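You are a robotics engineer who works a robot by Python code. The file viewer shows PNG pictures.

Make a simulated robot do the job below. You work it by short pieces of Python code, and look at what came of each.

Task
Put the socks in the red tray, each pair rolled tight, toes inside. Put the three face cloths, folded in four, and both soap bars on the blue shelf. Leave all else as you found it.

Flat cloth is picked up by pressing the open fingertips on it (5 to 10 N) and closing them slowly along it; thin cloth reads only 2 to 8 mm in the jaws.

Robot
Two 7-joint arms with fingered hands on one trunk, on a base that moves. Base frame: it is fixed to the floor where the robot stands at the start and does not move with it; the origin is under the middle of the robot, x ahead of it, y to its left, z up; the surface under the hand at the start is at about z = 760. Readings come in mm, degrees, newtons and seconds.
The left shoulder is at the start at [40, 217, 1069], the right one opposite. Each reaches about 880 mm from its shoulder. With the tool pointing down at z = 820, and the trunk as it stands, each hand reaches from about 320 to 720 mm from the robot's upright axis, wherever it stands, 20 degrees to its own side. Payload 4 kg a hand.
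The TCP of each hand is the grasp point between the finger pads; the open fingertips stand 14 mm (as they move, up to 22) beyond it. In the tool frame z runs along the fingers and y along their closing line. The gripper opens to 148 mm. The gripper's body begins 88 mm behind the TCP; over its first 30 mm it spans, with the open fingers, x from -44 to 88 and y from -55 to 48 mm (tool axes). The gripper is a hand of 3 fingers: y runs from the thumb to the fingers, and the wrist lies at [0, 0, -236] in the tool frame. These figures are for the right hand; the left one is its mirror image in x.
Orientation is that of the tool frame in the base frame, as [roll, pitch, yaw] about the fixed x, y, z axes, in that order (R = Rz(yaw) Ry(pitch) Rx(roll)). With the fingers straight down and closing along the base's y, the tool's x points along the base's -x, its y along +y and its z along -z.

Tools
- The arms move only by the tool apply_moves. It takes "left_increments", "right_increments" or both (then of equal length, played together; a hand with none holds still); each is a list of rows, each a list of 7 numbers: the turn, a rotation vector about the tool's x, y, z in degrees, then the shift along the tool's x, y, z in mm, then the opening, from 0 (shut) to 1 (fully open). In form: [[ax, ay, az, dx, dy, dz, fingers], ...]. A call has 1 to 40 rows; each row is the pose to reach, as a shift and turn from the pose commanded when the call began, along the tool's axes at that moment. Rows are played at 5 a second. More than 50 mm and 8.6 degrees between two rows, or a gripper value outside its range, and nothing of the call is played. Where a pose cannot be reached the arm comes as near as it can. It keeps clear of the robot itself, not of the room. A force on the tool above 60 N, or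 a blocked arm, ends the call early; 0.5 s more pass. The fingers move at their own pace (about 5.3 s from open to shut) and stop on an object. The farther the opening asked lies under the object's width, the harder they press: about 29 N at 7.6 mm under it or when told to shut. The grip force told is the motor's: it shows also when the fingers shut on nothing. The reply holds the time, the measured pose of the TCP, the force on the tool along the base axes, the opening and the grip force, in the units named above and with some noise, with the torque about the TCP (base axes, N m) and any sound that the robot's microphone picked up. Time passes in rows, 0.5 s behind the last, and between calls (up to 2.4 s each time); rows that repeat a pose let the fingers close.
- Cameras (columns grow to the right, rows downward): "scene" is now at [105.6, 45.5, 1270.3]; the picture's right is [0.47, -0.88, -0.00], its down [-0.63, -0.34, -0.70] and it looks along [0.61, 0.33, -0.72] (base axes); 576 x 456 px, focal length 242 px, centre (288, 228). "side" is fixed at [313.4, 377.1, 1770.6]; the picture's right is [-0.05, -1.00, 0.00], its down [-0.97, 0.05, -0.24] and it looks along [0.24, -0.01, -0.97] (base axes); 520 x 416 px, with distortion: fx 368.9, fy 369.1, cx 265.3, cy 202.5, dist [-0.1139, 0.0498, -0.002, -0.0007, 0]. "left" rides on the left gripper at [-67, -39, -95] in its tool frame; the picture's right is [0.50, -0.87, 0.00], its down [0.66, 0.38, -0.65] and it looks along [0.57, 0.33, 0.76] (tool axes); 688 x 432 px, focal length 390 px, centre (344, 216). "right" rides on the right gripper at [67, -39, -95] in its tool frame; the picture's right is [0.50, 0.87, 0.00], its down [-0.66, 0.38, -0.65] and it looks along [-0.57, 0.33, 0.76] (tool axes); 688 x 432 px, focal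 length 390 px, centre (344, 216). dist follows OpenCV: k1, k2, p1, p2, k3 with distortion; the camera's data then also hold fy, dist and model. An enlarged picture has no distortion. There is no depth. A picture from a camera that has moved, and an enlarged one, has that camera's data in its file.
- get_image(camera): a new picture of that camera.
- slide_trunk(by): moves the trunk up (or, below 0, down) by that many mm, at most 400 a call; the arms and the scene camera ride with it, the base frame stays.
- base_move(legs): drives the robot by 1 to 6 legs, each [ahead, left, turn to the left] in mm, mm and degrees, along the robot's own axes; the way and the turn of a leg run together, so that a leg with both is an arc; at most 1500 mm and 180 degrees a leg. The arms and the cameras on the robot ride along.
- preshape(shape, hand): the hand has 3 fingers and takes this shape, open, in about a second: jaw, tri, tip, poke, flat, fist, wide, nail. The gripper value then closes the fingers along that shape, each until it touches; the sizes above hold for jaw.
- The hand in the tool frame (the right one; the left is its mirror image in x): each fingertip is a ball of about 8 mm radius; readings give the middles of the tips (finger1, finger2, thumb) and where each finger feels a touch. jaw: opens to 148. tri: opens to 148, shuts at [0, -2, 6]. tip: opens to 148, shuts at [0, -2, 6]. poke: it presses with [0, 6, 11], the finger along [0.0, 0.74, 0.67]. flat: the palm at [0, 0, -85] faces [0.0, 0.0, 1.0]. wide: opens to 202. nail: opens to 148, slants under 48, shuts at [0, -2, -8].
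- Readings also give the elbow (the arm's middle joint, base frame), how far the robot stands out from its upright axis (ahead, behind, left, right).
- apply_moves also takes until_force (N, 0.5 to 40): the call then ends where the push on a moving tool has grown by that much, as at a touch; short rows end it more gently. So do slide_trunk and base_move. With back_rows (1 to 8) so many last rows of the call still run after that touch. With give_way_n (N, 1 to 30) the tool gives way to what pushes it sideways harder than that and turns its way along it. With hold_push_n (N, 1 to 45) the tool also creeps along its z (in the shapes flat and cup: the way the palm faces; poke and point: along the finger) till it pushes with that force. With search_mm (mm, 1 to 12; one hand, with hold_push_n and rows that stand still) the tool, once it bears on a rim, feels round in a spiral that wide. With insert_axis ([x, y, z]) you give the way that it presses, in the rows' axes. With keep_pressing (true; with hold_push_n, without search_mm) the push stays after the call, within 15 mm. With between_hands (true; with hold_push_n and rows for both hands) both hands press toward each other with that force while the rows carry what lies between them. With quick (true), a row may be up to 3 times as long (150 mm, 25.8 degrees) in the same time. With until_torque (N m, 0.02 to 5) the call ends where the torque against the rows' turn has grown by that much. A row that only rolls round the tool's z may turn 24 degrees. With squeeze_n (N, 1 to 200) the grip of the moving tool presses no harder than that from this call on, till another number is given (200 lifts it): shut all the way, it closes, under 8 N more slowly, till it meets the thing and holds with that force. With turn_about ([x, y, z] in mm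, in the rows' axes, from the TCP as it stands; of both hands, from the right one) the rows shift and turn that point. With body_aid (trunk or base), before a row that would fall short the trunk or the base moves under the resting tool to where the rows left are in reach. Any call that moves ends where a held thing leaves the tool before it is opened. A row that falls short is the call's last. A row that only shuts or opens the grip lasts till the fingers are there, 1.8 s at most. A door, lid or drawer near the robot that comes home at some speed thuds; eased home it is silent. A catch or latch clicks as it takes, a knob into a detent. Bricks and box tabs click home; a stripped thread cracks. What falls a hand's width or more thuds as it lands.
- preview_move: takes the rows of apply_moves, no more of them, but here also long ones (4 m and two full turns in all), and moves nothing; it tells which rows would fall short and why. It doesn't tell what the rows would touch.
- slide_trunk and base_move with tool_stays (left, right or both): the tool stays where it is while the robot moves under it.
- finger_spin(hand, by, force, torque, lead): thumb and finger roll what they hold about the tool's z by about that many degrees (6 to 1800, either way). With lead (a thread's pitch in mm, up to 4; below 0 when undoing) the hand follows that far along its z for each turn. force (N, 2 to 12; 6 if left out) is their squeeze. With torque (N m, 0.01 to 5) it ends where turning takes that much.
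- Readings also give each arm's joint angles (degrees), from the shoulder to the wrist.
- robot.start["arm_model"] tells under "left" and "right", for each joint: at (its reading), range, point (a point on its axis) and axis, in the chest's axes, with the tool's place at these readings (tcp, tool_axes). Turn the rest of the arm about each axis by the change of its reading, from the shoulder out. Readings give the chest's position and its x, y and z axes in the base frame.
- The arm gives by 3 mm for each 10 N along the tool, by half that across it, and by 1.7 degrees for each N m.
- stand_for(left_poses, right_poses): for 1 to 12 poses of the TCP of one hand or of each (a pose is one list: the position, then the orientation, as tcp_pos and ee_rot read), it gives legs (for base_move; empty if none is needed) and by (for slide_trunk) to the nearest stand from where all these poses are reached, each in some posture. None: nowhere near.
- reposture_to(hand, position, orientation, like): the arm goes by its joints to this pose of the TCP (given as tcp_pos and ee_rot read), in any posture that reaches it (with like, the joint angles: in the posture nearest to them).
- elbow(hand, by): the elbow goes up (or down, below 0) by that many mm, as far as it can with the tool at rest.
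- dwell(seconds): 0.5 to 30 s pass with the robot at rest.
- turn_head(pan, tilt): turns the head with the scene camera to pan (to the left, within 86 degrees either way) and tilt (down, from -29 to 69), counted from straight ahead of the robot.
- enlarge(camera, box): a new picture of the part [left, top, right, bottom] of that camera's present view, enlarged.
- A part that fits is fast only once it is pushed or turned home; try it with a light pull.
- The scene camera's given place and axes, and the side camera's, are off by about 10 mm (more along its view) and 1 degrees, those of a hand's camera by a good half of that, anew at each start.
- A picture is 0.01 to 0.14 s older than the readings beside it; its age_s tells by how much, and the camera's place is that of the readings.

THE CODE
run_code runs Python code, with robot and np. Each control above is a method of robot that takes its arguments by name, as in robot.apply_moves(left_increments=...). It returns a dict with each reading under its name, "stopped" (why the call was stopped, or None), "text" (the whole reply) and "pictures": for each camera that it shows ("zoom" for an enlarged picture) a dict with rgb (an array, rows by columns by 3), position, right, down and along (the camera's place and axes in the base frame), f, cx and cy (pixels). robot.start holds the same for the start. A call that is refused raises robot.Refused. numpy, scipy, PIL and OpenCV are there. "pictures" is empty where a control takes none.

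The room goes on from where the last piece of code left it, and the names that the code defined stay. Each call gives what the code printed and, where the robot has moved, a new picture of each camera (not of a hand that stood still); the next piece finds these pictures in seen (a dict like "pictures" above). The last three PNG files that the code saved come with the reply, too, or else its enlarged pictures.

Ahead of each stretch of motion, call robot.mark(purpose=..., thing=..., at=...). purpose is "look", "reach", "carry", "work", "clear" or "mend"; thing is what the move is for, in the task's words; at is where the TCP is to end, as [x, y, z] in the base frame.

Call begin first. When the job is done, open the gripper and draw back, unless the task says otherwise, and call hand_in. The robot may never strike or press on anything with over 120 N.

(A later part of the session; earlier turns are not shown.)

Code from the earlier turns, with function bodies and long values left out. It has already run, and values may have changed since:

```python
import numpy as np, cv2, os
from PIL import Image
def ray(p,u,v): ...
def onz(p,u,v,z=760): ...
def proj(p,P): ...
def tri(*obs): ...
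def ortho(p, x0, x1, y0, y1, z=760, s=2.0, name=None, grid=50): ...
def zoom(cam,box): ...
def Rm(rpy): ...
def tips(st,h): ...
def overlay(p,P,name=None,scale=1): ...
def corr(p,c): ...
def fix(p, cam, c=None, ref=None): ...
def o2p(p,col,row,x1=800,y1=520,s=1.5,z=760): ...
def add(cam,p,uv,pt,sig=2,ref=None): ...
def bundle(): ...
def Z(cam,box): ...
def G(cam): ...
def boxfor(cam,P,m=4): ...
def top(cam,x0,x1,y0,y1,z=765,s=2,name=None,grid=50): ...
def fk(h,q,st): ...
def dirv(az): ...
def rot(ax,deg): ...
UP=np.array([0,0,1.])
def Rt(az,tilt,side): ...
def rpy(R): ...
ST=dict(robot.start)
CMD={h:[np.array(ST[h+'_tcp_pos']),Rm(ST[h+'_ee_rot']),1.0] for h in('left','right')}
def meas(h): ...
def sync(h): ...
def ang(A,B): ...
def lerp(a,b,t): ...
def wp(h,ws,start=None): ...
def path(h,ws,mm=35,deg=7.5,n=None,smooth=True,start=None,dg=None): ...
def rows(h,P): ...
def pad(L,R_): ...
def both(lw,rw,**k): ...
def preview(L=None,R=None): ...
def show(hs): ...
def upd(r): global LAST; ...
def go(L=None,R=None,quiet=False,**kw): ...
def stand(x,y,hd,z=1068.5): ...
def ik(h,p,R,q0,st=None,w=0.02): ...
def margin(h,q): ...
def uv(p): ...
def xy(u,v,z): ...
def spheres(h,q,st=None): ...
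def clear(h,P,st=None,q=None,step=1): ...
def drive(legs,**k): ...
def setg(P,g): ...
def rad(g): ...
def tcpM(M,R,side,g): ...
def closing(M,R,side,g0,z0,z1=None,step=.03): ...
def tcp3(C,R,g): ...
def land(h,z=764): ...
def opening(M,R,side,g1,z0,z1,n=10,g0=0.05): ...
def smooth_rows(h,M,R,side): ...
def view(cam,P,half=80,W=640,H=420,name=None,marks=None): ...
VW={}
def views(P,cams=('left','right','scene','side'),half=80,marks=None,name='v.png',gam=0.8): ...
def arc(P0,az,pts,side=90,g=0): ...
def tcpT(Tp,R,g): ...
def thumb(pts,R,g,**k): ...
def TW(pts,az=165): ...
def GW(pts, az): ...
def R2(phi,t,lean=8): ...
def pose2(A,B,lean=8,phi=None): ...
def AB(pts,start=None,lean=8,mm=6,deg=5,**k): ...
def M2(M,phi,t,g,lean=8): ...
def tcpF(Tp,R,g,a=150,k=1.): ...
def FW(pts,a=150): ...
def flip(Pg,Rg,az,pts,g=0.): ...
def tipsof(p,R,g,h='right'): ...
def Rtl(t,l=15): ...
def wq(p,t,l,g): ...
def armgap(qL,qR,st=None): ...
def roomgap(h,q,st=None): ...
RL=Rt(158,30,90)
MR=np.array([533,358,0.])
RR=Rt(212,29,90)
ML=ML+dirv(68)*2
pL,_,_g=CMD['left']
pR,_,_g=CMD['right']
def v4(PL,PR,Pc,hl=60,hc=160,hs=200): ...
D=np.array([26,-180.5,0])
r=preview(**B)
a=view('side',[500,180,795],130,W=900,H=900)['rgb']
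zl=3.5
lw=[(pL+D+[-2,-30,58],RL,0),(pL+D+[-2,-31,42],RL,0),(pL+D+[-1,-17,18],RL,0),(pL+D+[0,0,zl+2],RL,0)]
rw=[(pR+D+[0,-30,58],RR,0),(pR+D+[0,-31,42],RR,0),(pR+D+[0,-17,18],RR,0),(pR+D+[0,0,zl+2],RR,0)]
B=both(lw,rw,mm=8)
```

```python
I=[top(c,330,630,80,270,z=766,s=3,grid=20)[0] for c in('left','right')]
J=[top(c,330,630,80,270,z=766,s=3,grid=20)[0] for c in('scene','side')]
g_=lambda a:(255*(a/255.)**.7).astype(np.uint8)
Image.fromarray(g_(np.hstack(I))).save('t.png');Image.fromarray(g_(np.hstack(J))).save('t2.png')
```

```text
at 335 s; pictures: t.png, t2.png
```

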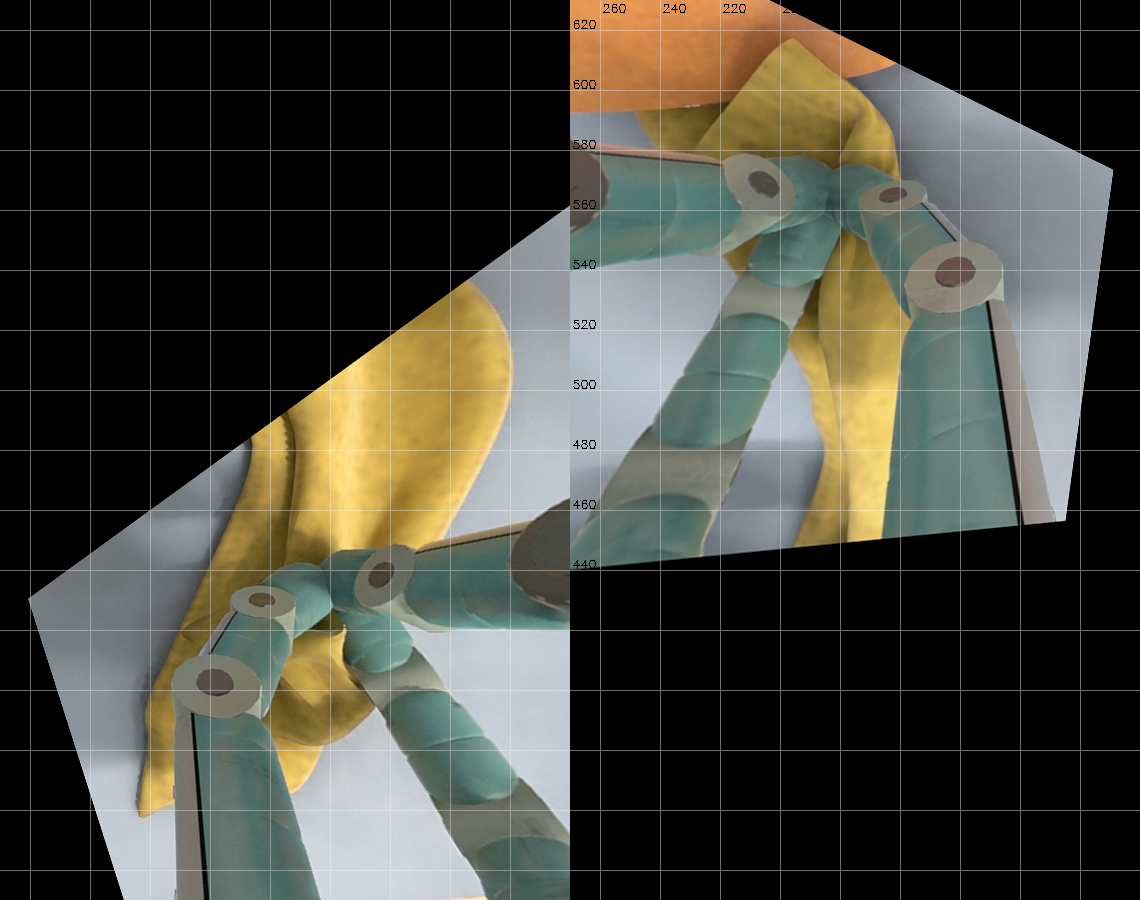

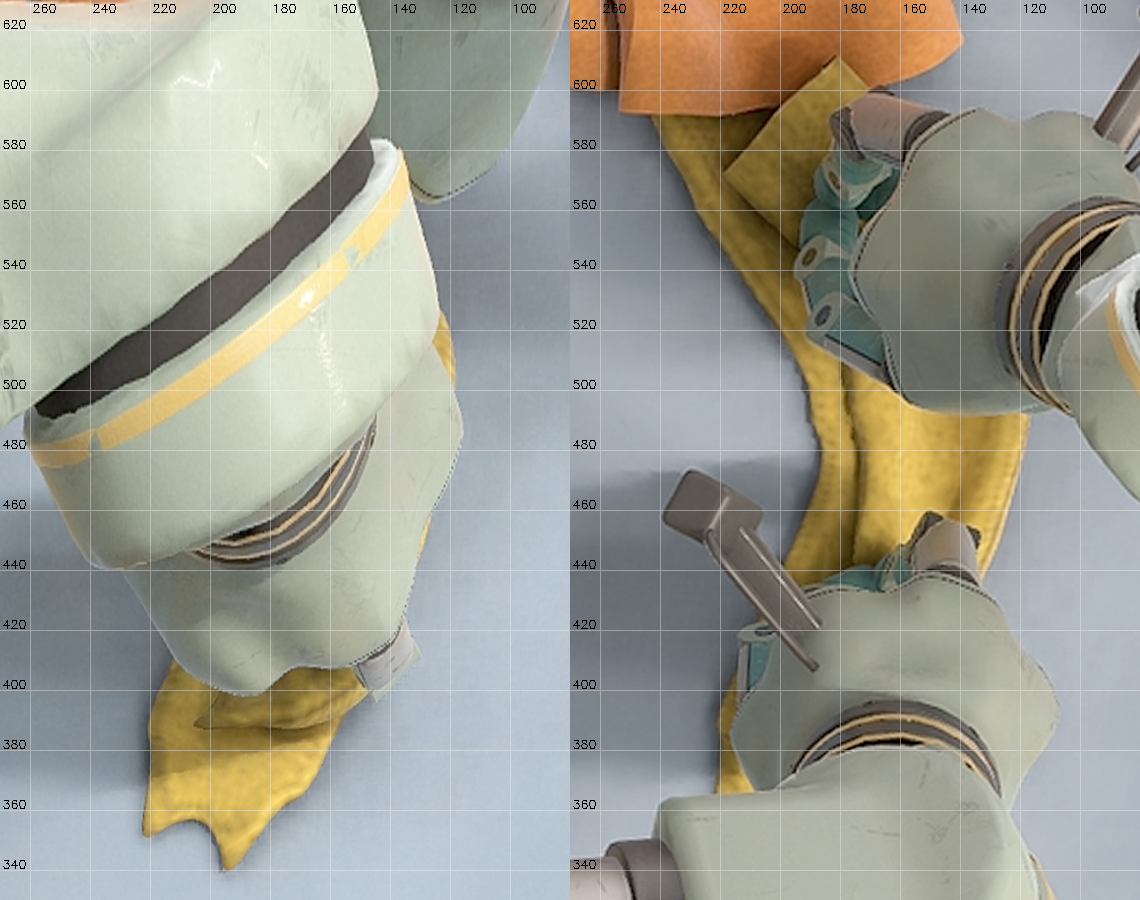

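```python
ML2=ML+D;MR2=MR+D
def spread(M,R,side,g1,z0,z1,sh,n=10,g0=.02):
    P=[]
    for i in range(1,n+1):
        g=g0+(g1-g0)*i/n;ga=g0+(g1-g0)*(i-.7)/n
        P.append([tcpM(M+sh*(i-.7)/n+UP*(z0+(z1-z0)*i/n),R,side,ga),R,g])
    P.append([tcpM(M+sh+UP*z1,R,side,g1),R,g1])
    return P
PL=spread(ML2,RL,90,.29,773,772,dirv(68)*7);PR=spread(MR2,RR,90,.29,773,772,dirv(122)*8)
robot.mark(purpose='work',thing='yellow socks',at=PR[-1][0].round().tolist())
go(L=PL,R=PR)
v4(ML+D+[-20,5,775],MR+D+UP*775,[470,175,775],90,160,180)
```

```text
["left joints allow a turn about the tool's z of: [50.0, -140.0]", "right joints allow a turn about the tool's z of: [180.0, -220.0]"]
t 338.2
left pos [437.9, 170.3, 785.5] rot [-150.0, 0.0, -112.0] F [-0.9, -0.3, 3.1] w 42.6 gF 0.1 q [82.1, 4.9, -95.2, 98.1, -151.5, 85.9, 42.6] err [-0.5 -0.9  0.9] 0.0
   tips [[438.0, 197.3, 772.8], [418.0, 147.8, 771.9], [464.2, 159.3, 795.5]] {}
right pos [562.5, 189.2, 784.8] rot [-151.1, 0.1, -58.2] F [0.2, -0.9, 1.7] w 44.4 gF 0.1 q [95.1, 29.8, -113.2, 89.7, -122.8, 55.5, 33.7] err [-0.7 -0.4  0.4] 0.2
   tips [[568.1, 161.5, 772.7], [538.0, 207.7, 772.3], [586.9, 204.1, 794.5]] {}
at 338 s; pictures: scene, right, left, side, v.png
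```

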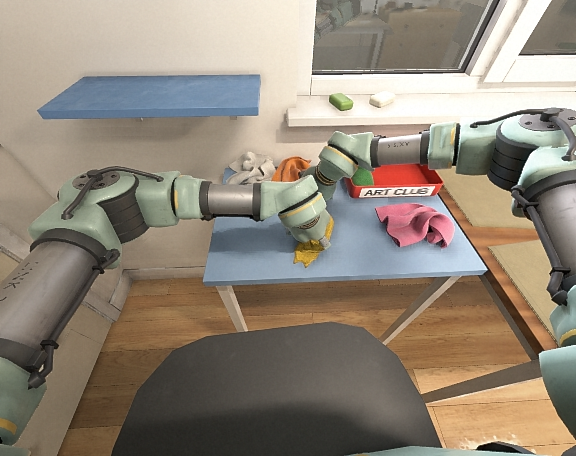

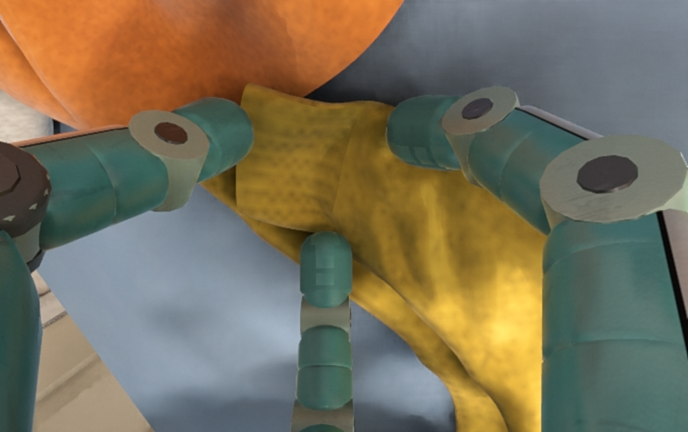

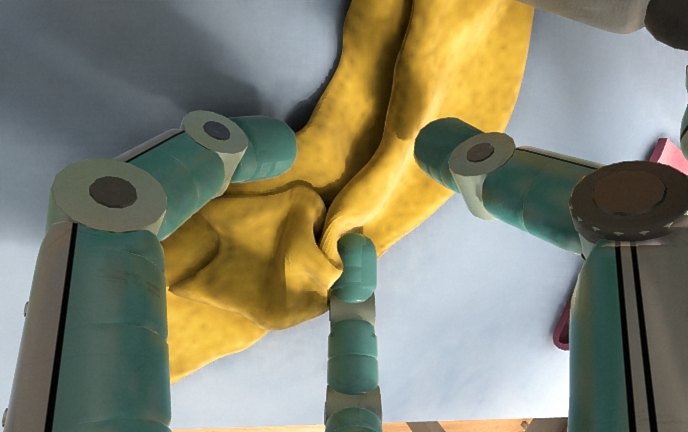

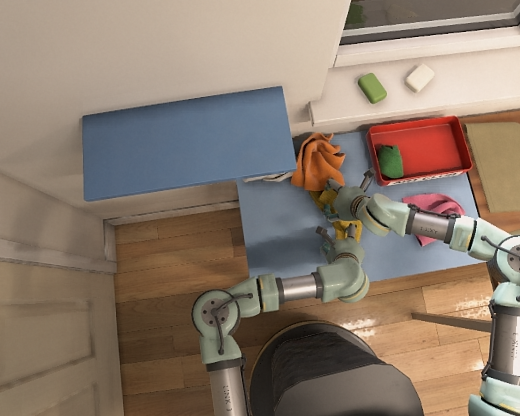

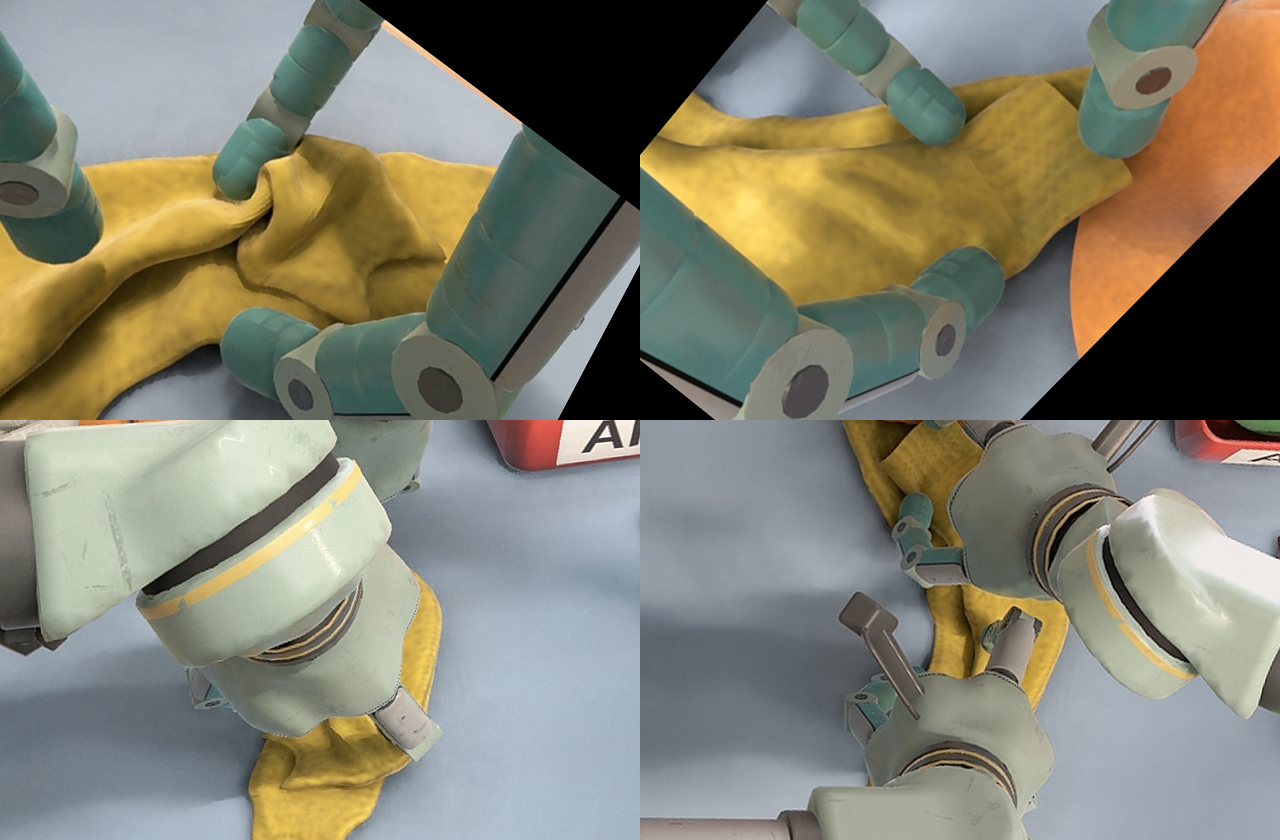

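```python
views([405,180,772],cams=('left','scene'),half=60)
a=top('left',340,500,110,250,z=772,s=4.5,grid=20)[0];b=top('scene',340,500,110,250,z=772,s=4.5,grid=20)[0]
Image.fromarray(g_(np.hstack([a,b]))).save('t.png')
```

```text
at 338 s; pictures: v.png, t.png
```

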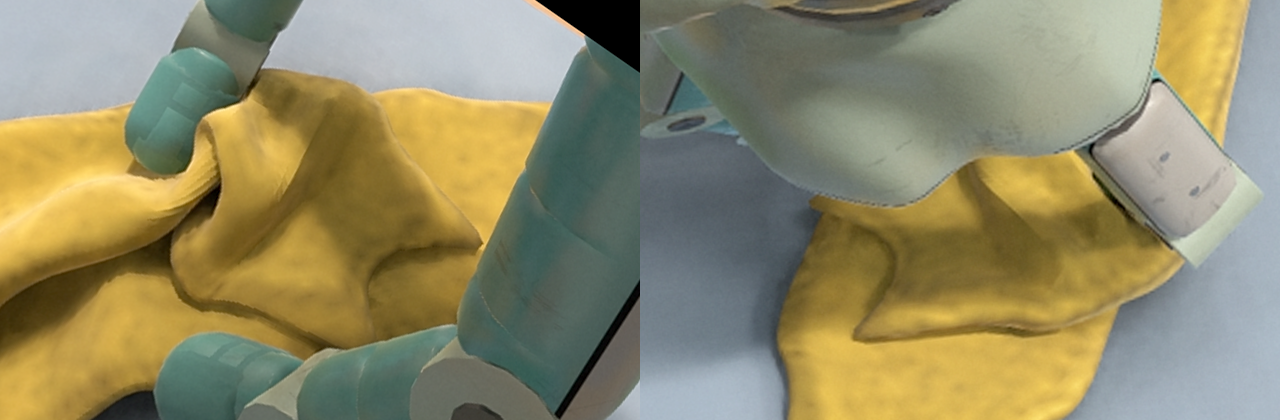

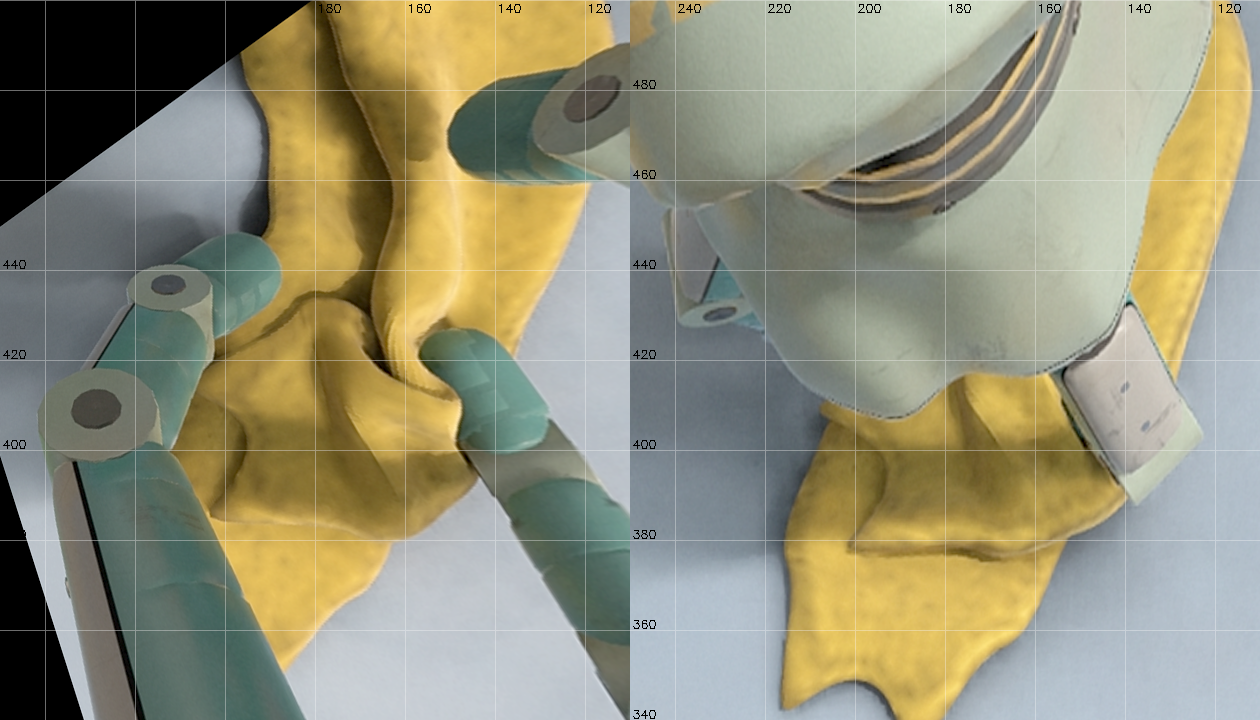

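```python
R1=Rt(120,30,128);g=.29
def wl(p,R=R1,g=.29,a=150): return (tcpF(p,R,g,a),R,g)
W=[wl([437,197,786],RL),wl([424,194,792],lerp([0,RL,0],[0,R1,0],.7)[1]),wl([412,192,786]),wl([411,192,772.5])]
P=path('left',W,mm=7,deg=5)
P+=path('left',[wl([395,197,772]),wl([377,205,772])],mm=5,start=P[-1])
for w in P[::2]: print(tipsof(*w,'left').round().tolist())
r=preview(L=P)
if 'every row' in r['text']:
    robot.mark(purpose='mend',thing='yellow socks',at=P[-1][0].round().tolist())
    go(L=P)
views([415,180,772],half=90)
```

```text
[[438.0, 198.0, 779.0], [419.0, 150.0, 779.0], [464.0, 160.0, 801.0]]
[[432.0, 196.0, 788.0], [412.0, 149.0, 793.0], [458.0, 159.0, 812.0]]
[[420.0, 193.0, 790.0], [399.0, 149.0, 802.0], [448.0, 158.0, 815.0]]
[[412.0, 192.0, 779.0], [390.0, 148.0, 795.0], [440.0, 158.0, 805.0]]
[[407.0, 193.0, 772.0], [385.0, 150.0, 788.0], [435.0, 159.0, 798.0]]
[[398.0, 196.0, 772.0], [377.0, 153.0, 788.0], [426.0, 162.0, 797.0]]
[[390.0, 199.0, 772.0], [368.0, 156.0, 788.0], [418.0, 165.0, 797.0]]
[[381.0, 203.0, 772.0], [360.0, 159.0, 788.0], [409.0, 169.0, 797.0]]
every row is in reach
left fingertips at the last pose, as now bent (base frame): [[376.0, 204.0, 772.0], [355.0, 159.0, 787.0], [405.0, 170.0, 797.0]]
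["left joints allow a turn about the tool's z of: [310.0, -160.0]"]
t 342.3
left pos [377.6, 181.3, 791.0] rot [-155.7, -17.6, -115.7] F [0.0, 0.5, 0.9] w 42.0 gF 0.0 q [75.2, 15.5, -85.3, 107.4, -137.6, 79.5, 38.2] err [-0.2 -0.3  0.1] 0.4
   tips [[376.4, 204.5, 772.3], [355.7, 161.6, 787.4], [404.9, 170.2, 797.9]] {}
at 342 s; pictures: scene, left, side, v.png
```

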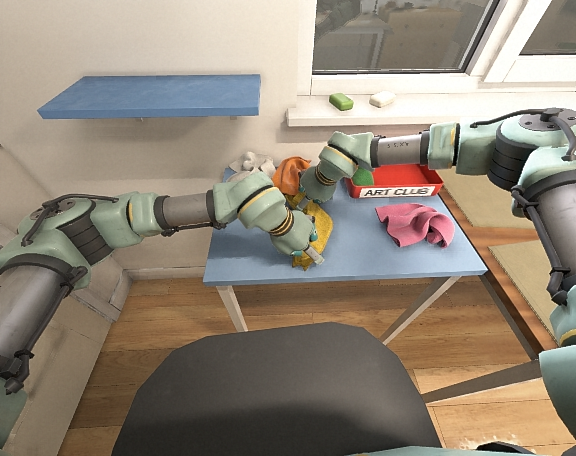

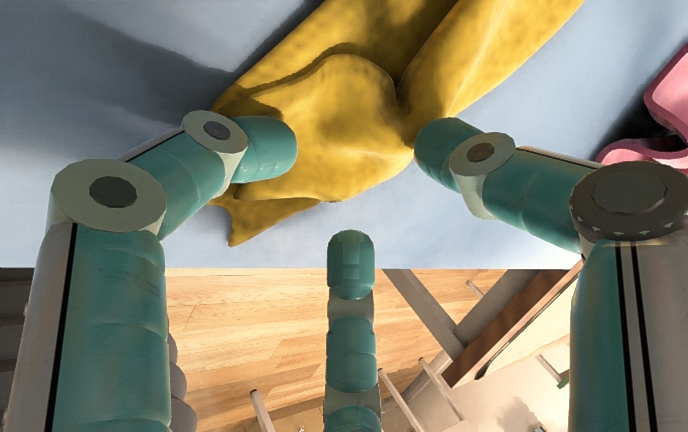

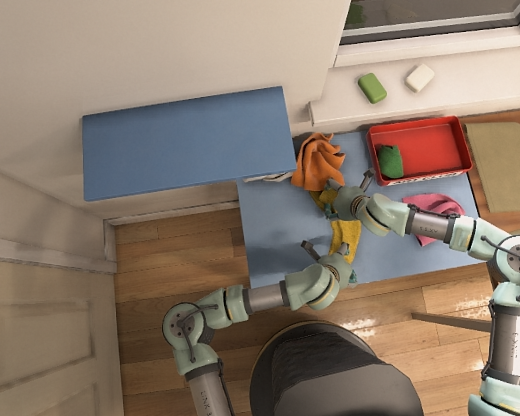

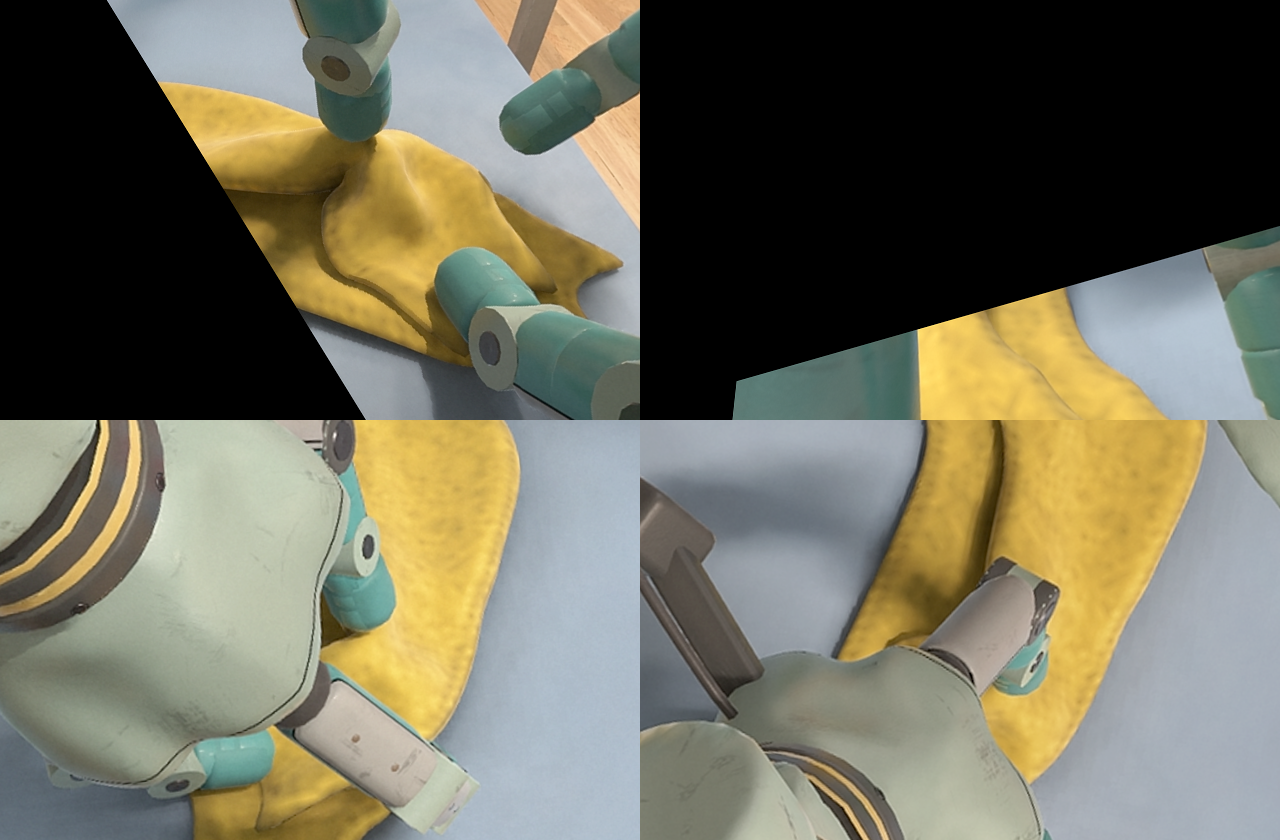

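```python
P=path('left',[wl([358,214,771.7])],mm=5)
robot.mark(purpose='mend',thing='yellow socks',at=P[-1][0].round().tolist())
go(L=P)
views([400,180,772],half=90)
a=top('left',320,500,100,250,z=770,s=4,grid=20)[0];b=top('side',320,500,100,250,z=770,s=4,grid=20)[0]
Image.fromarray(g_(np.hstack([a,b]))).save('t.png')
```

```text
["left joints allow a turn about the tool's z of: [310.0, -160.0]"]
t 343.8
left pos [358.4, 190.7, 790.4] rot [-155.7, -17.6, -115.7] F [-0.5, 0.6, 1.1] w 42.0 gF 0.0 q [74.7, 17.6, -85.7, 112.4, -139.6, 80.6, 40.8] err [-0.4  0.1 -0.2] 0.4
   tips [[357.2, 213.9, 771.7], [336.5, 171.0, 786.8], [385.7, 179.6, 797.3]] {}
at 344 s; pictures: scene, left, side, v.png, t.png
```

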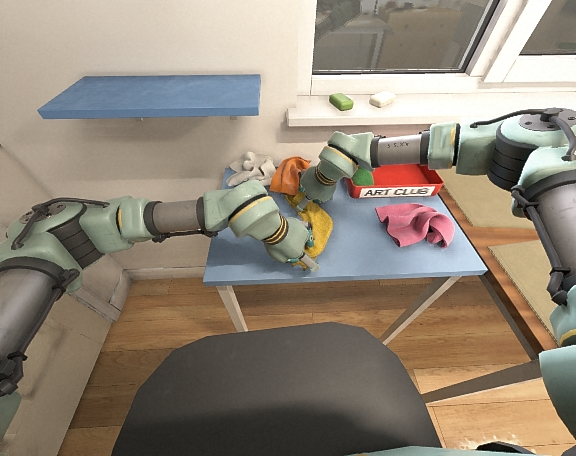

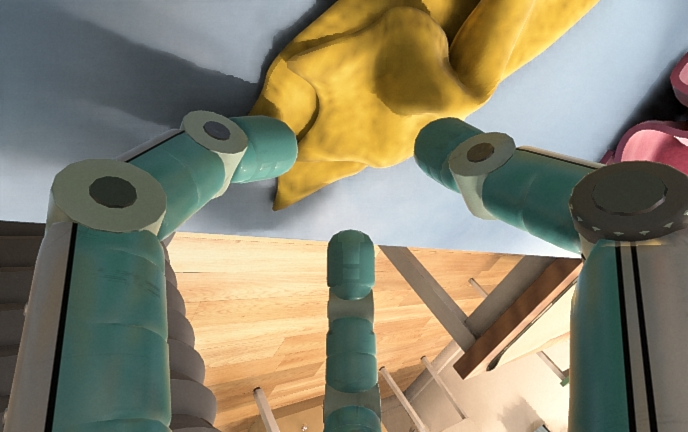

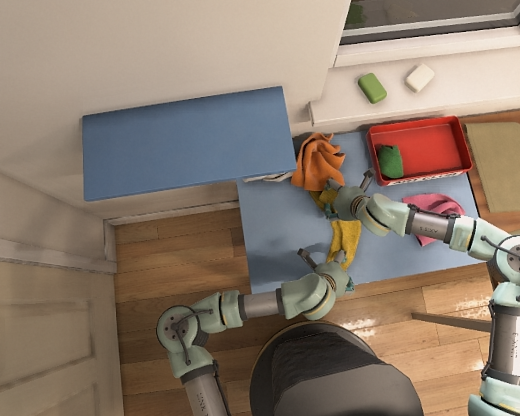

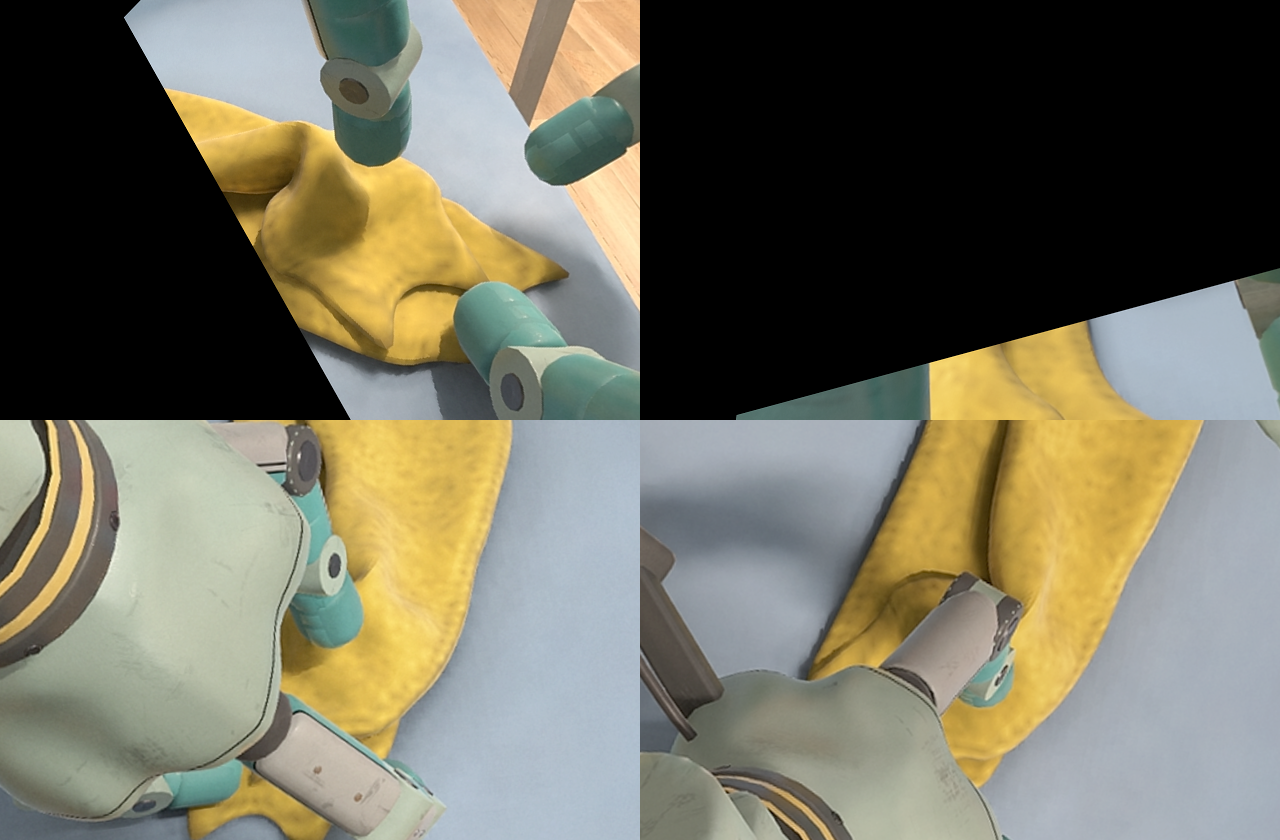

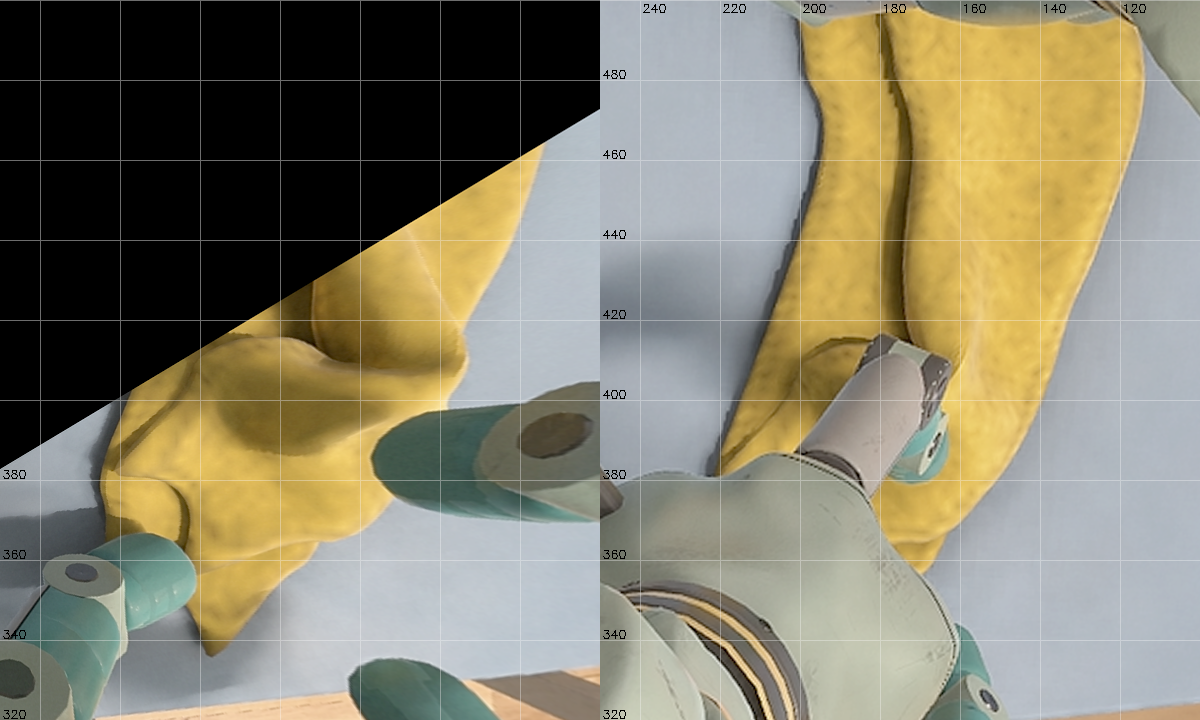

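```python
W=[wl([360,215,790]),wl([400,212,803]),wl([428,196,797]),wl([430,188,775])]
P=path('left',W,mm=12,deg=5)
P+=path('left',[wl([415,190,774.5]),wl([394,203,775])],mm=5,start=P[-1])
r=preview(L=P)
qL=np.array(ST['left_joint angles']);qR=np.array(ST['right_joint angles']);gp=[]
for a in P:
    qL,e=ik('left',a[0],a[1],qL);gp.append(armgap(qL,qR)[0])
print(gp)
if 'every row' in r['text'] and min(gp)>15:
    robot.mark(purpose='mend',thing='yellow socks',at=P[-1][0].round().tolist())
    go(L=P)
views([400,180,772],half=90)
```

```text
every row is in reach
left fingertips at the last pose, as now bent (base frame): [[393.0, 202.0, 775.0], [373.0, 159.0, 790.0], [422.0, 168.0, 800.0]]
[77, 68, 59, 51, 42, 34, 27, 22, 18, 18, 22, 27, 31, 36, 41, 46, 50, 53]
["left joints allow a turn about the tool's z of: [260.0, -160.0]"]
t 347.7
left pos [395.1, 179.5, 793.6] rot [-155.7, -17.6, -115.7] F [0.4, 0.0, 0.7] w 42.0 gF 0.0 q [75.6, 14.4, -84.7, 103.3, -135.5, 78.7, 35.3] err [ 0.3 -0.1 -0.3] 0.4
   tips [[393.9, 202.7, 774.9], [373.2, 159.8, 790.0], [422.4, 168.4, 800.5]] {}
at 348 s; pictures: scene, left, side, v.png
```

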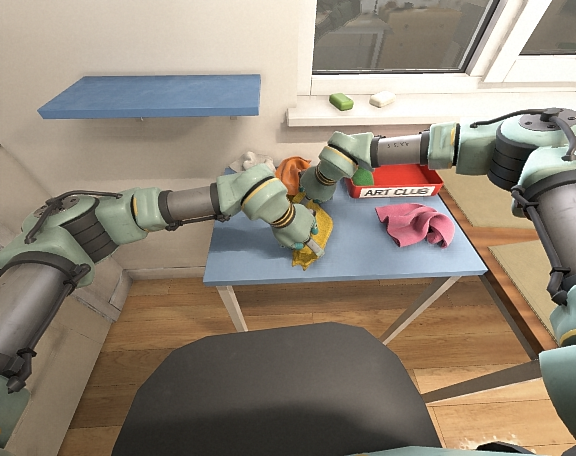

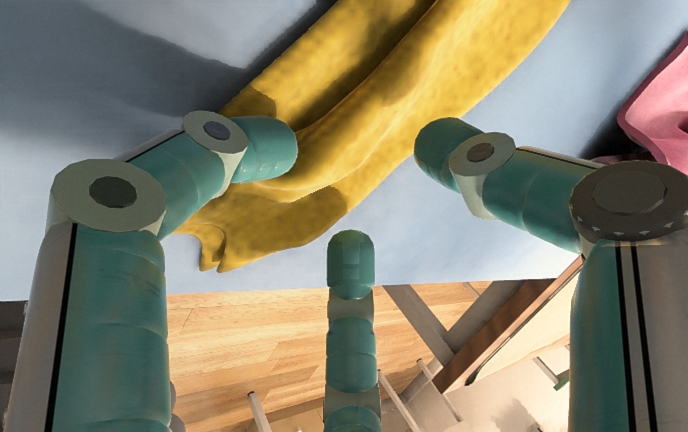

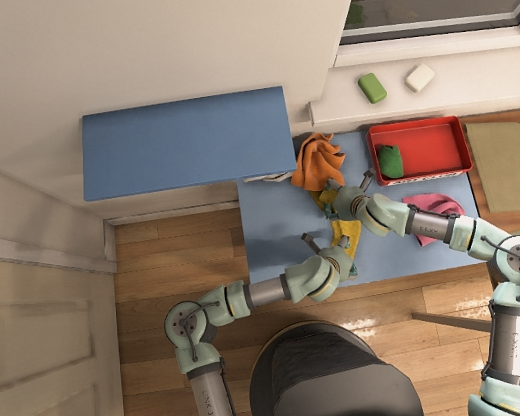

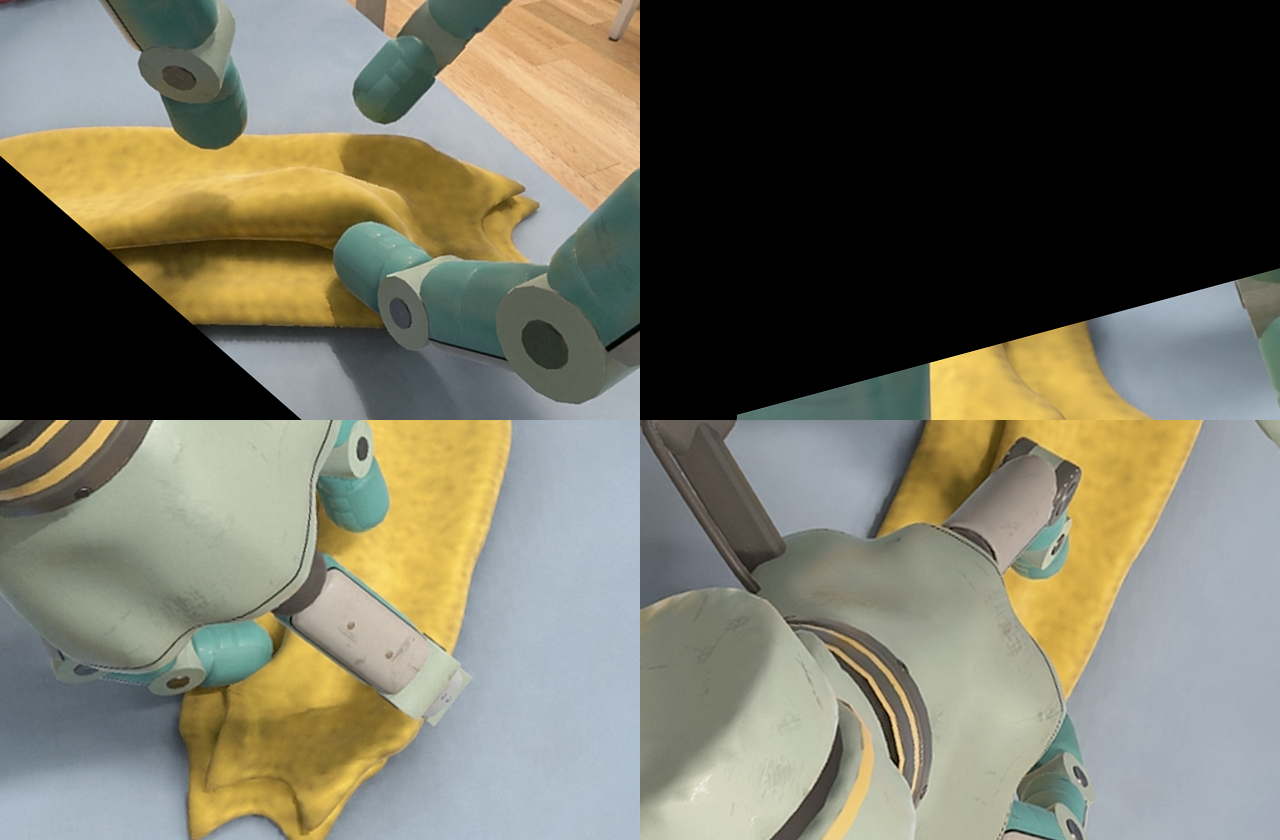

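```python
W=[wl([398,204,788]),wl([410,185,800]),wl([414,170,792]),wl([414,174,781]),wl([415,181,771.5])]
P=path('left',W,mm=7,deg=5)
r=preview(L=P)
qL=np.array(ST['left_joint angles']);gp=[]
for a in P:
    qL,e=ik('left',a[0],a[1],qL);gp.append(armgap(qL,qR)[0])
print(gp)
if 'every row' in r['text'] and min(gp)>12:
    robot.mark(purpose='work',thing='yellow socks',at=P[-1][0].round().tolist())
    go(L=P)
views([400,180,772],half=90)
a=top('scene',320,520,100,250,z=767,s=4,grid=20)[0];b=top('left',320,520,100,250,z=767,s=4,grid=20)[0]
Image.fromarray(g_(np.hstack([a,b]))).save('t.png')
```

```text
every row is in reach
left fingertips at the last pose, as now bent (base frame): [[414.0, 180.0, 772.0], [394.0, 137.0, 787.0], [443.0, 146.0, 797.0]]
[49, 43, 36, 29, 23, 18, 15, 16, 21, 25, 28]
["left joints allow a turn about the tool's z of: [70.0, -160.0]"]
t 350.4
left pos [415.4, 156.9, 790.5] rot [-155.7, -17.6, -115.7] F [-0.5, -0.1, 1.4] w 42.0 gF 0.0 q [75.7, 10.1, -84.6, 96.4, -134.3, 77.5, 33.0] err [-0.4 -0.7  0.1] 0.4
   tips [[414.8, 180.0, 772.1], [393.5, 137.2, 786.9], [442.7, 145.8, 797.4]] {}
at 350 s; pictures: scene, left, side, v.png, t.png
```

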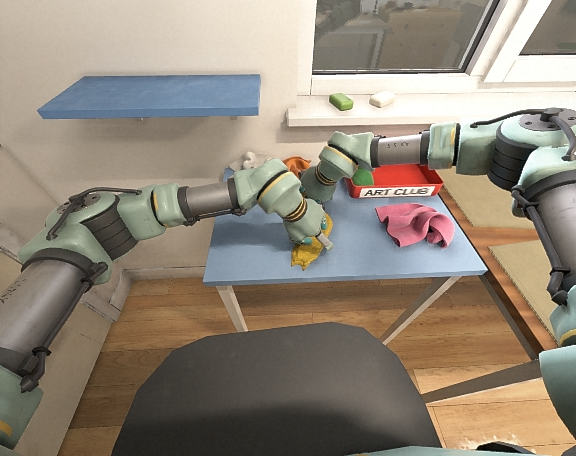

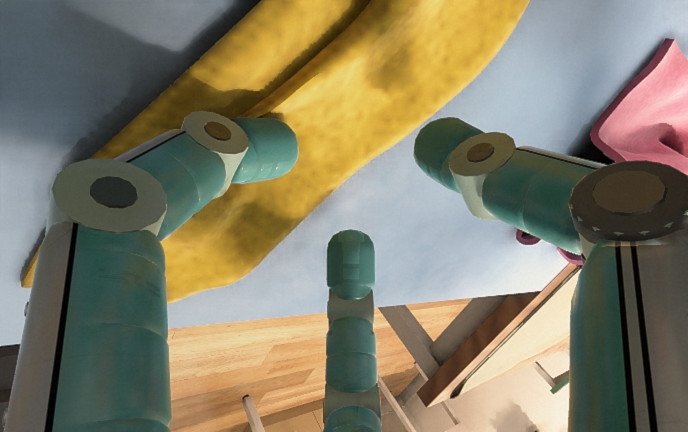

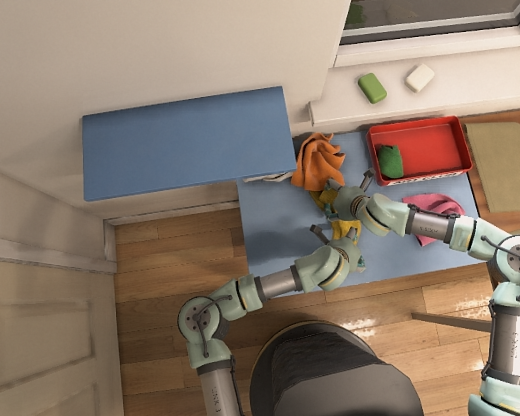

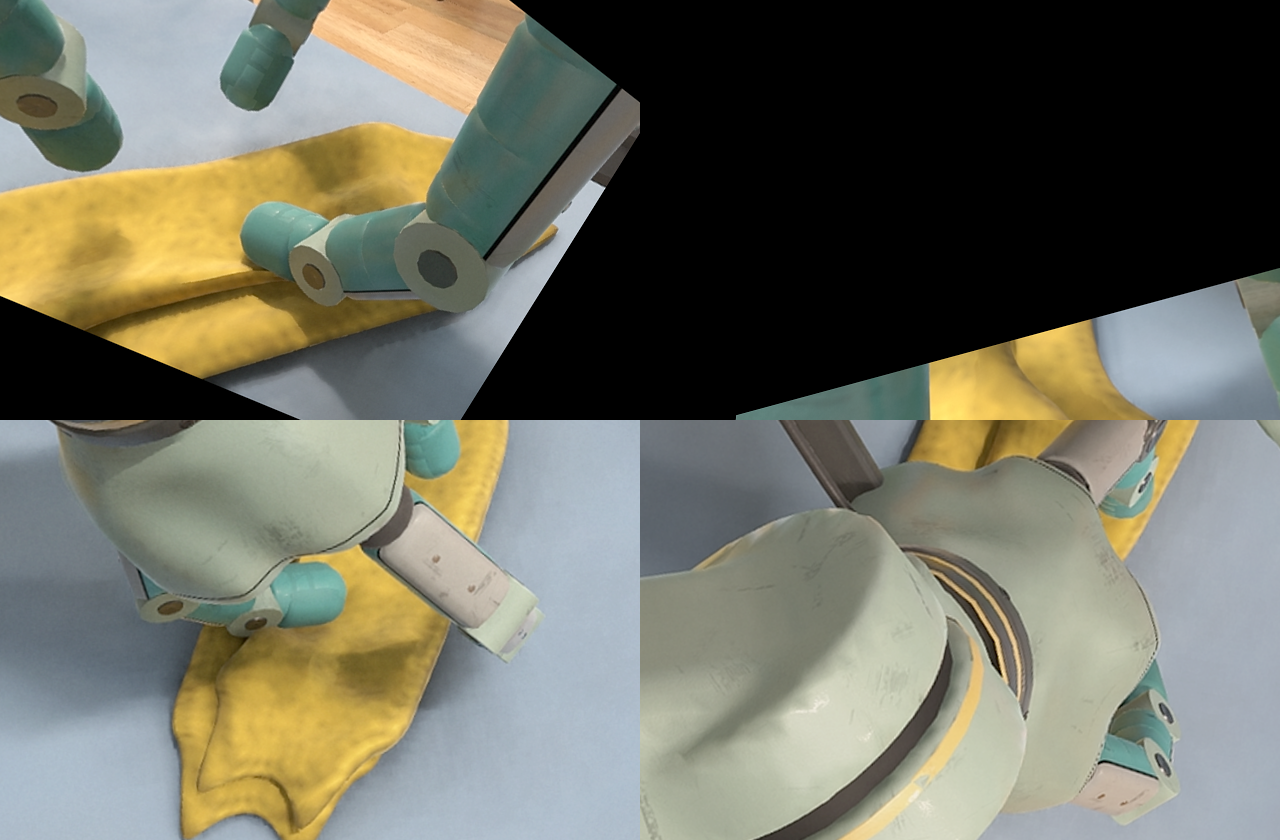

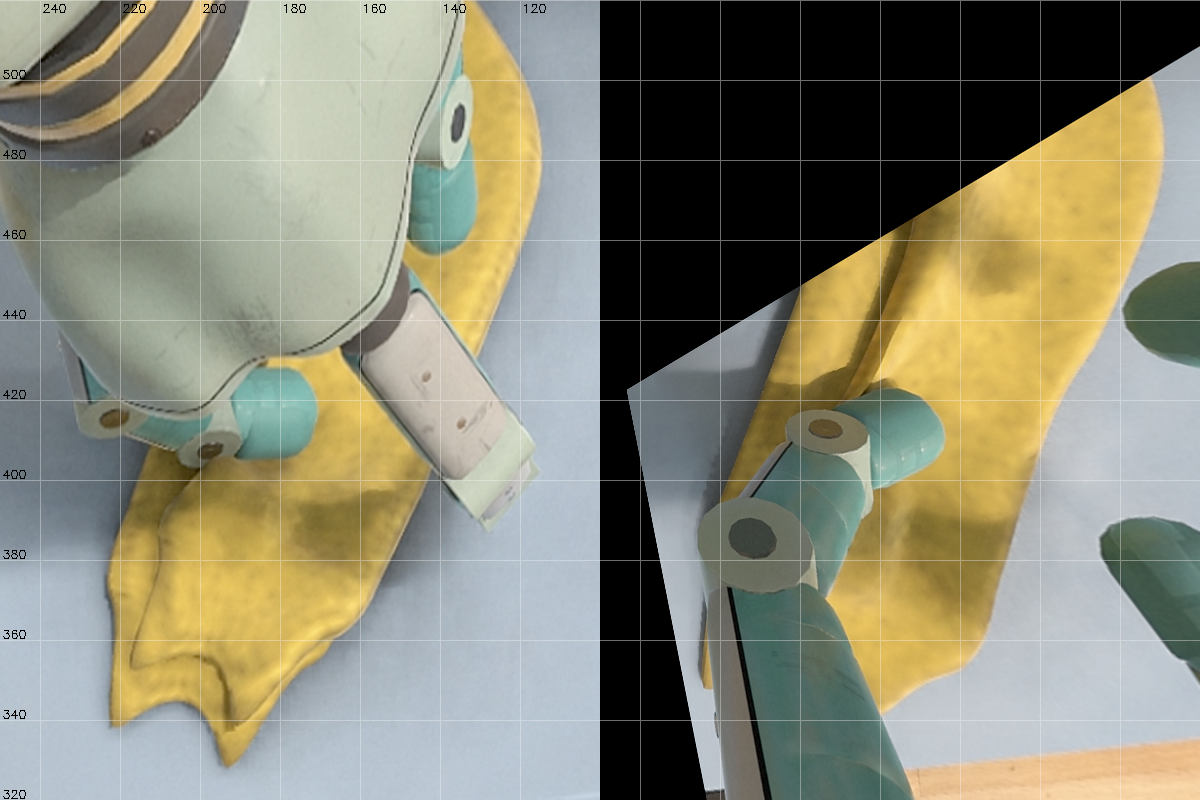

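```python
n0=np.array([344,206,0.]);n1=np.array([287,207,0.]);Rz=rot(UP,12)
def rig(h,dz=0): p,R,g=CMD[h];return (Rz@(p-n0)+n1+UP*dz,Rz@R,g)
B=both([rig('left',-.7)],[rig('right',0)],mm=9,deg=3)
r=preview(**B);clear('right',B['R']);clear('left',B['L'])
if 'every row' in r['text']:
    robot.mark(purpose='work',thing='yellow socks',at=B['R'][-1][0].round().tolist())
    go(**B)
views([380,205,772],half=130)
```

```text
every row is in reach
left fingertips at the last pose, as now bent (base frame): [[362.0, 196.0, 771.0], [350.0, 150.0, 786.0], [397.0, 169.0, 796.0]]
right fingertips at the last pose, as now bent (base frame): [[515.0, 211.0, 772.0], [479.0, 248.0, 772.0], [526.0, 257.0, 794.0]]
right clear {} jmargin 34 ikerr 0.0 q [  95.   28. -113.   97. -124.   54.   32.]
left clear {} jmargin 15 ikerr 0.0 q [  74.   14.  -86.  112. -149.   86.   54.]
["left joints allow a turn about the tool's z of: [70.0, -140.0]", "right joints allow a turn about the tool's z of: [180.0, -230.0]"]
t 352.6
left pos [367.4, 174.3, 790.5] rot [-155.5, -17.9, -104.0] F [-0.2, 0.6, 2.0] w 42.6 gF 0.1 q [74.6, 13.3, -86.4, 112.2, -148.9, 86.3, 54.7] err [ 0.1 -0.3  0.8] 0.1
   tips [[361.7, 197.1, 771.2], [350.0, 150.5, 787.0], [396.3, 169.1, 797.5]] {}
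right pos [504.2, 236.6, 784.5] rot [-150.9, 0.3, -46.2] F [0.9, -0.5, 1.7] w 43.2 gF 0.1 q [95.2, 28.4, -112.6, 98.6, -125.3, 54.8, 32.7] err [-0.6  0.1  0.1] 0.4
   tips [[515.5, 210.8, 772.3], [478.9, 248.6, 771.4], [525.0, 256.2, 794.3]] {}
at 353 s; pictures: scene, right, left, side, v.png
```

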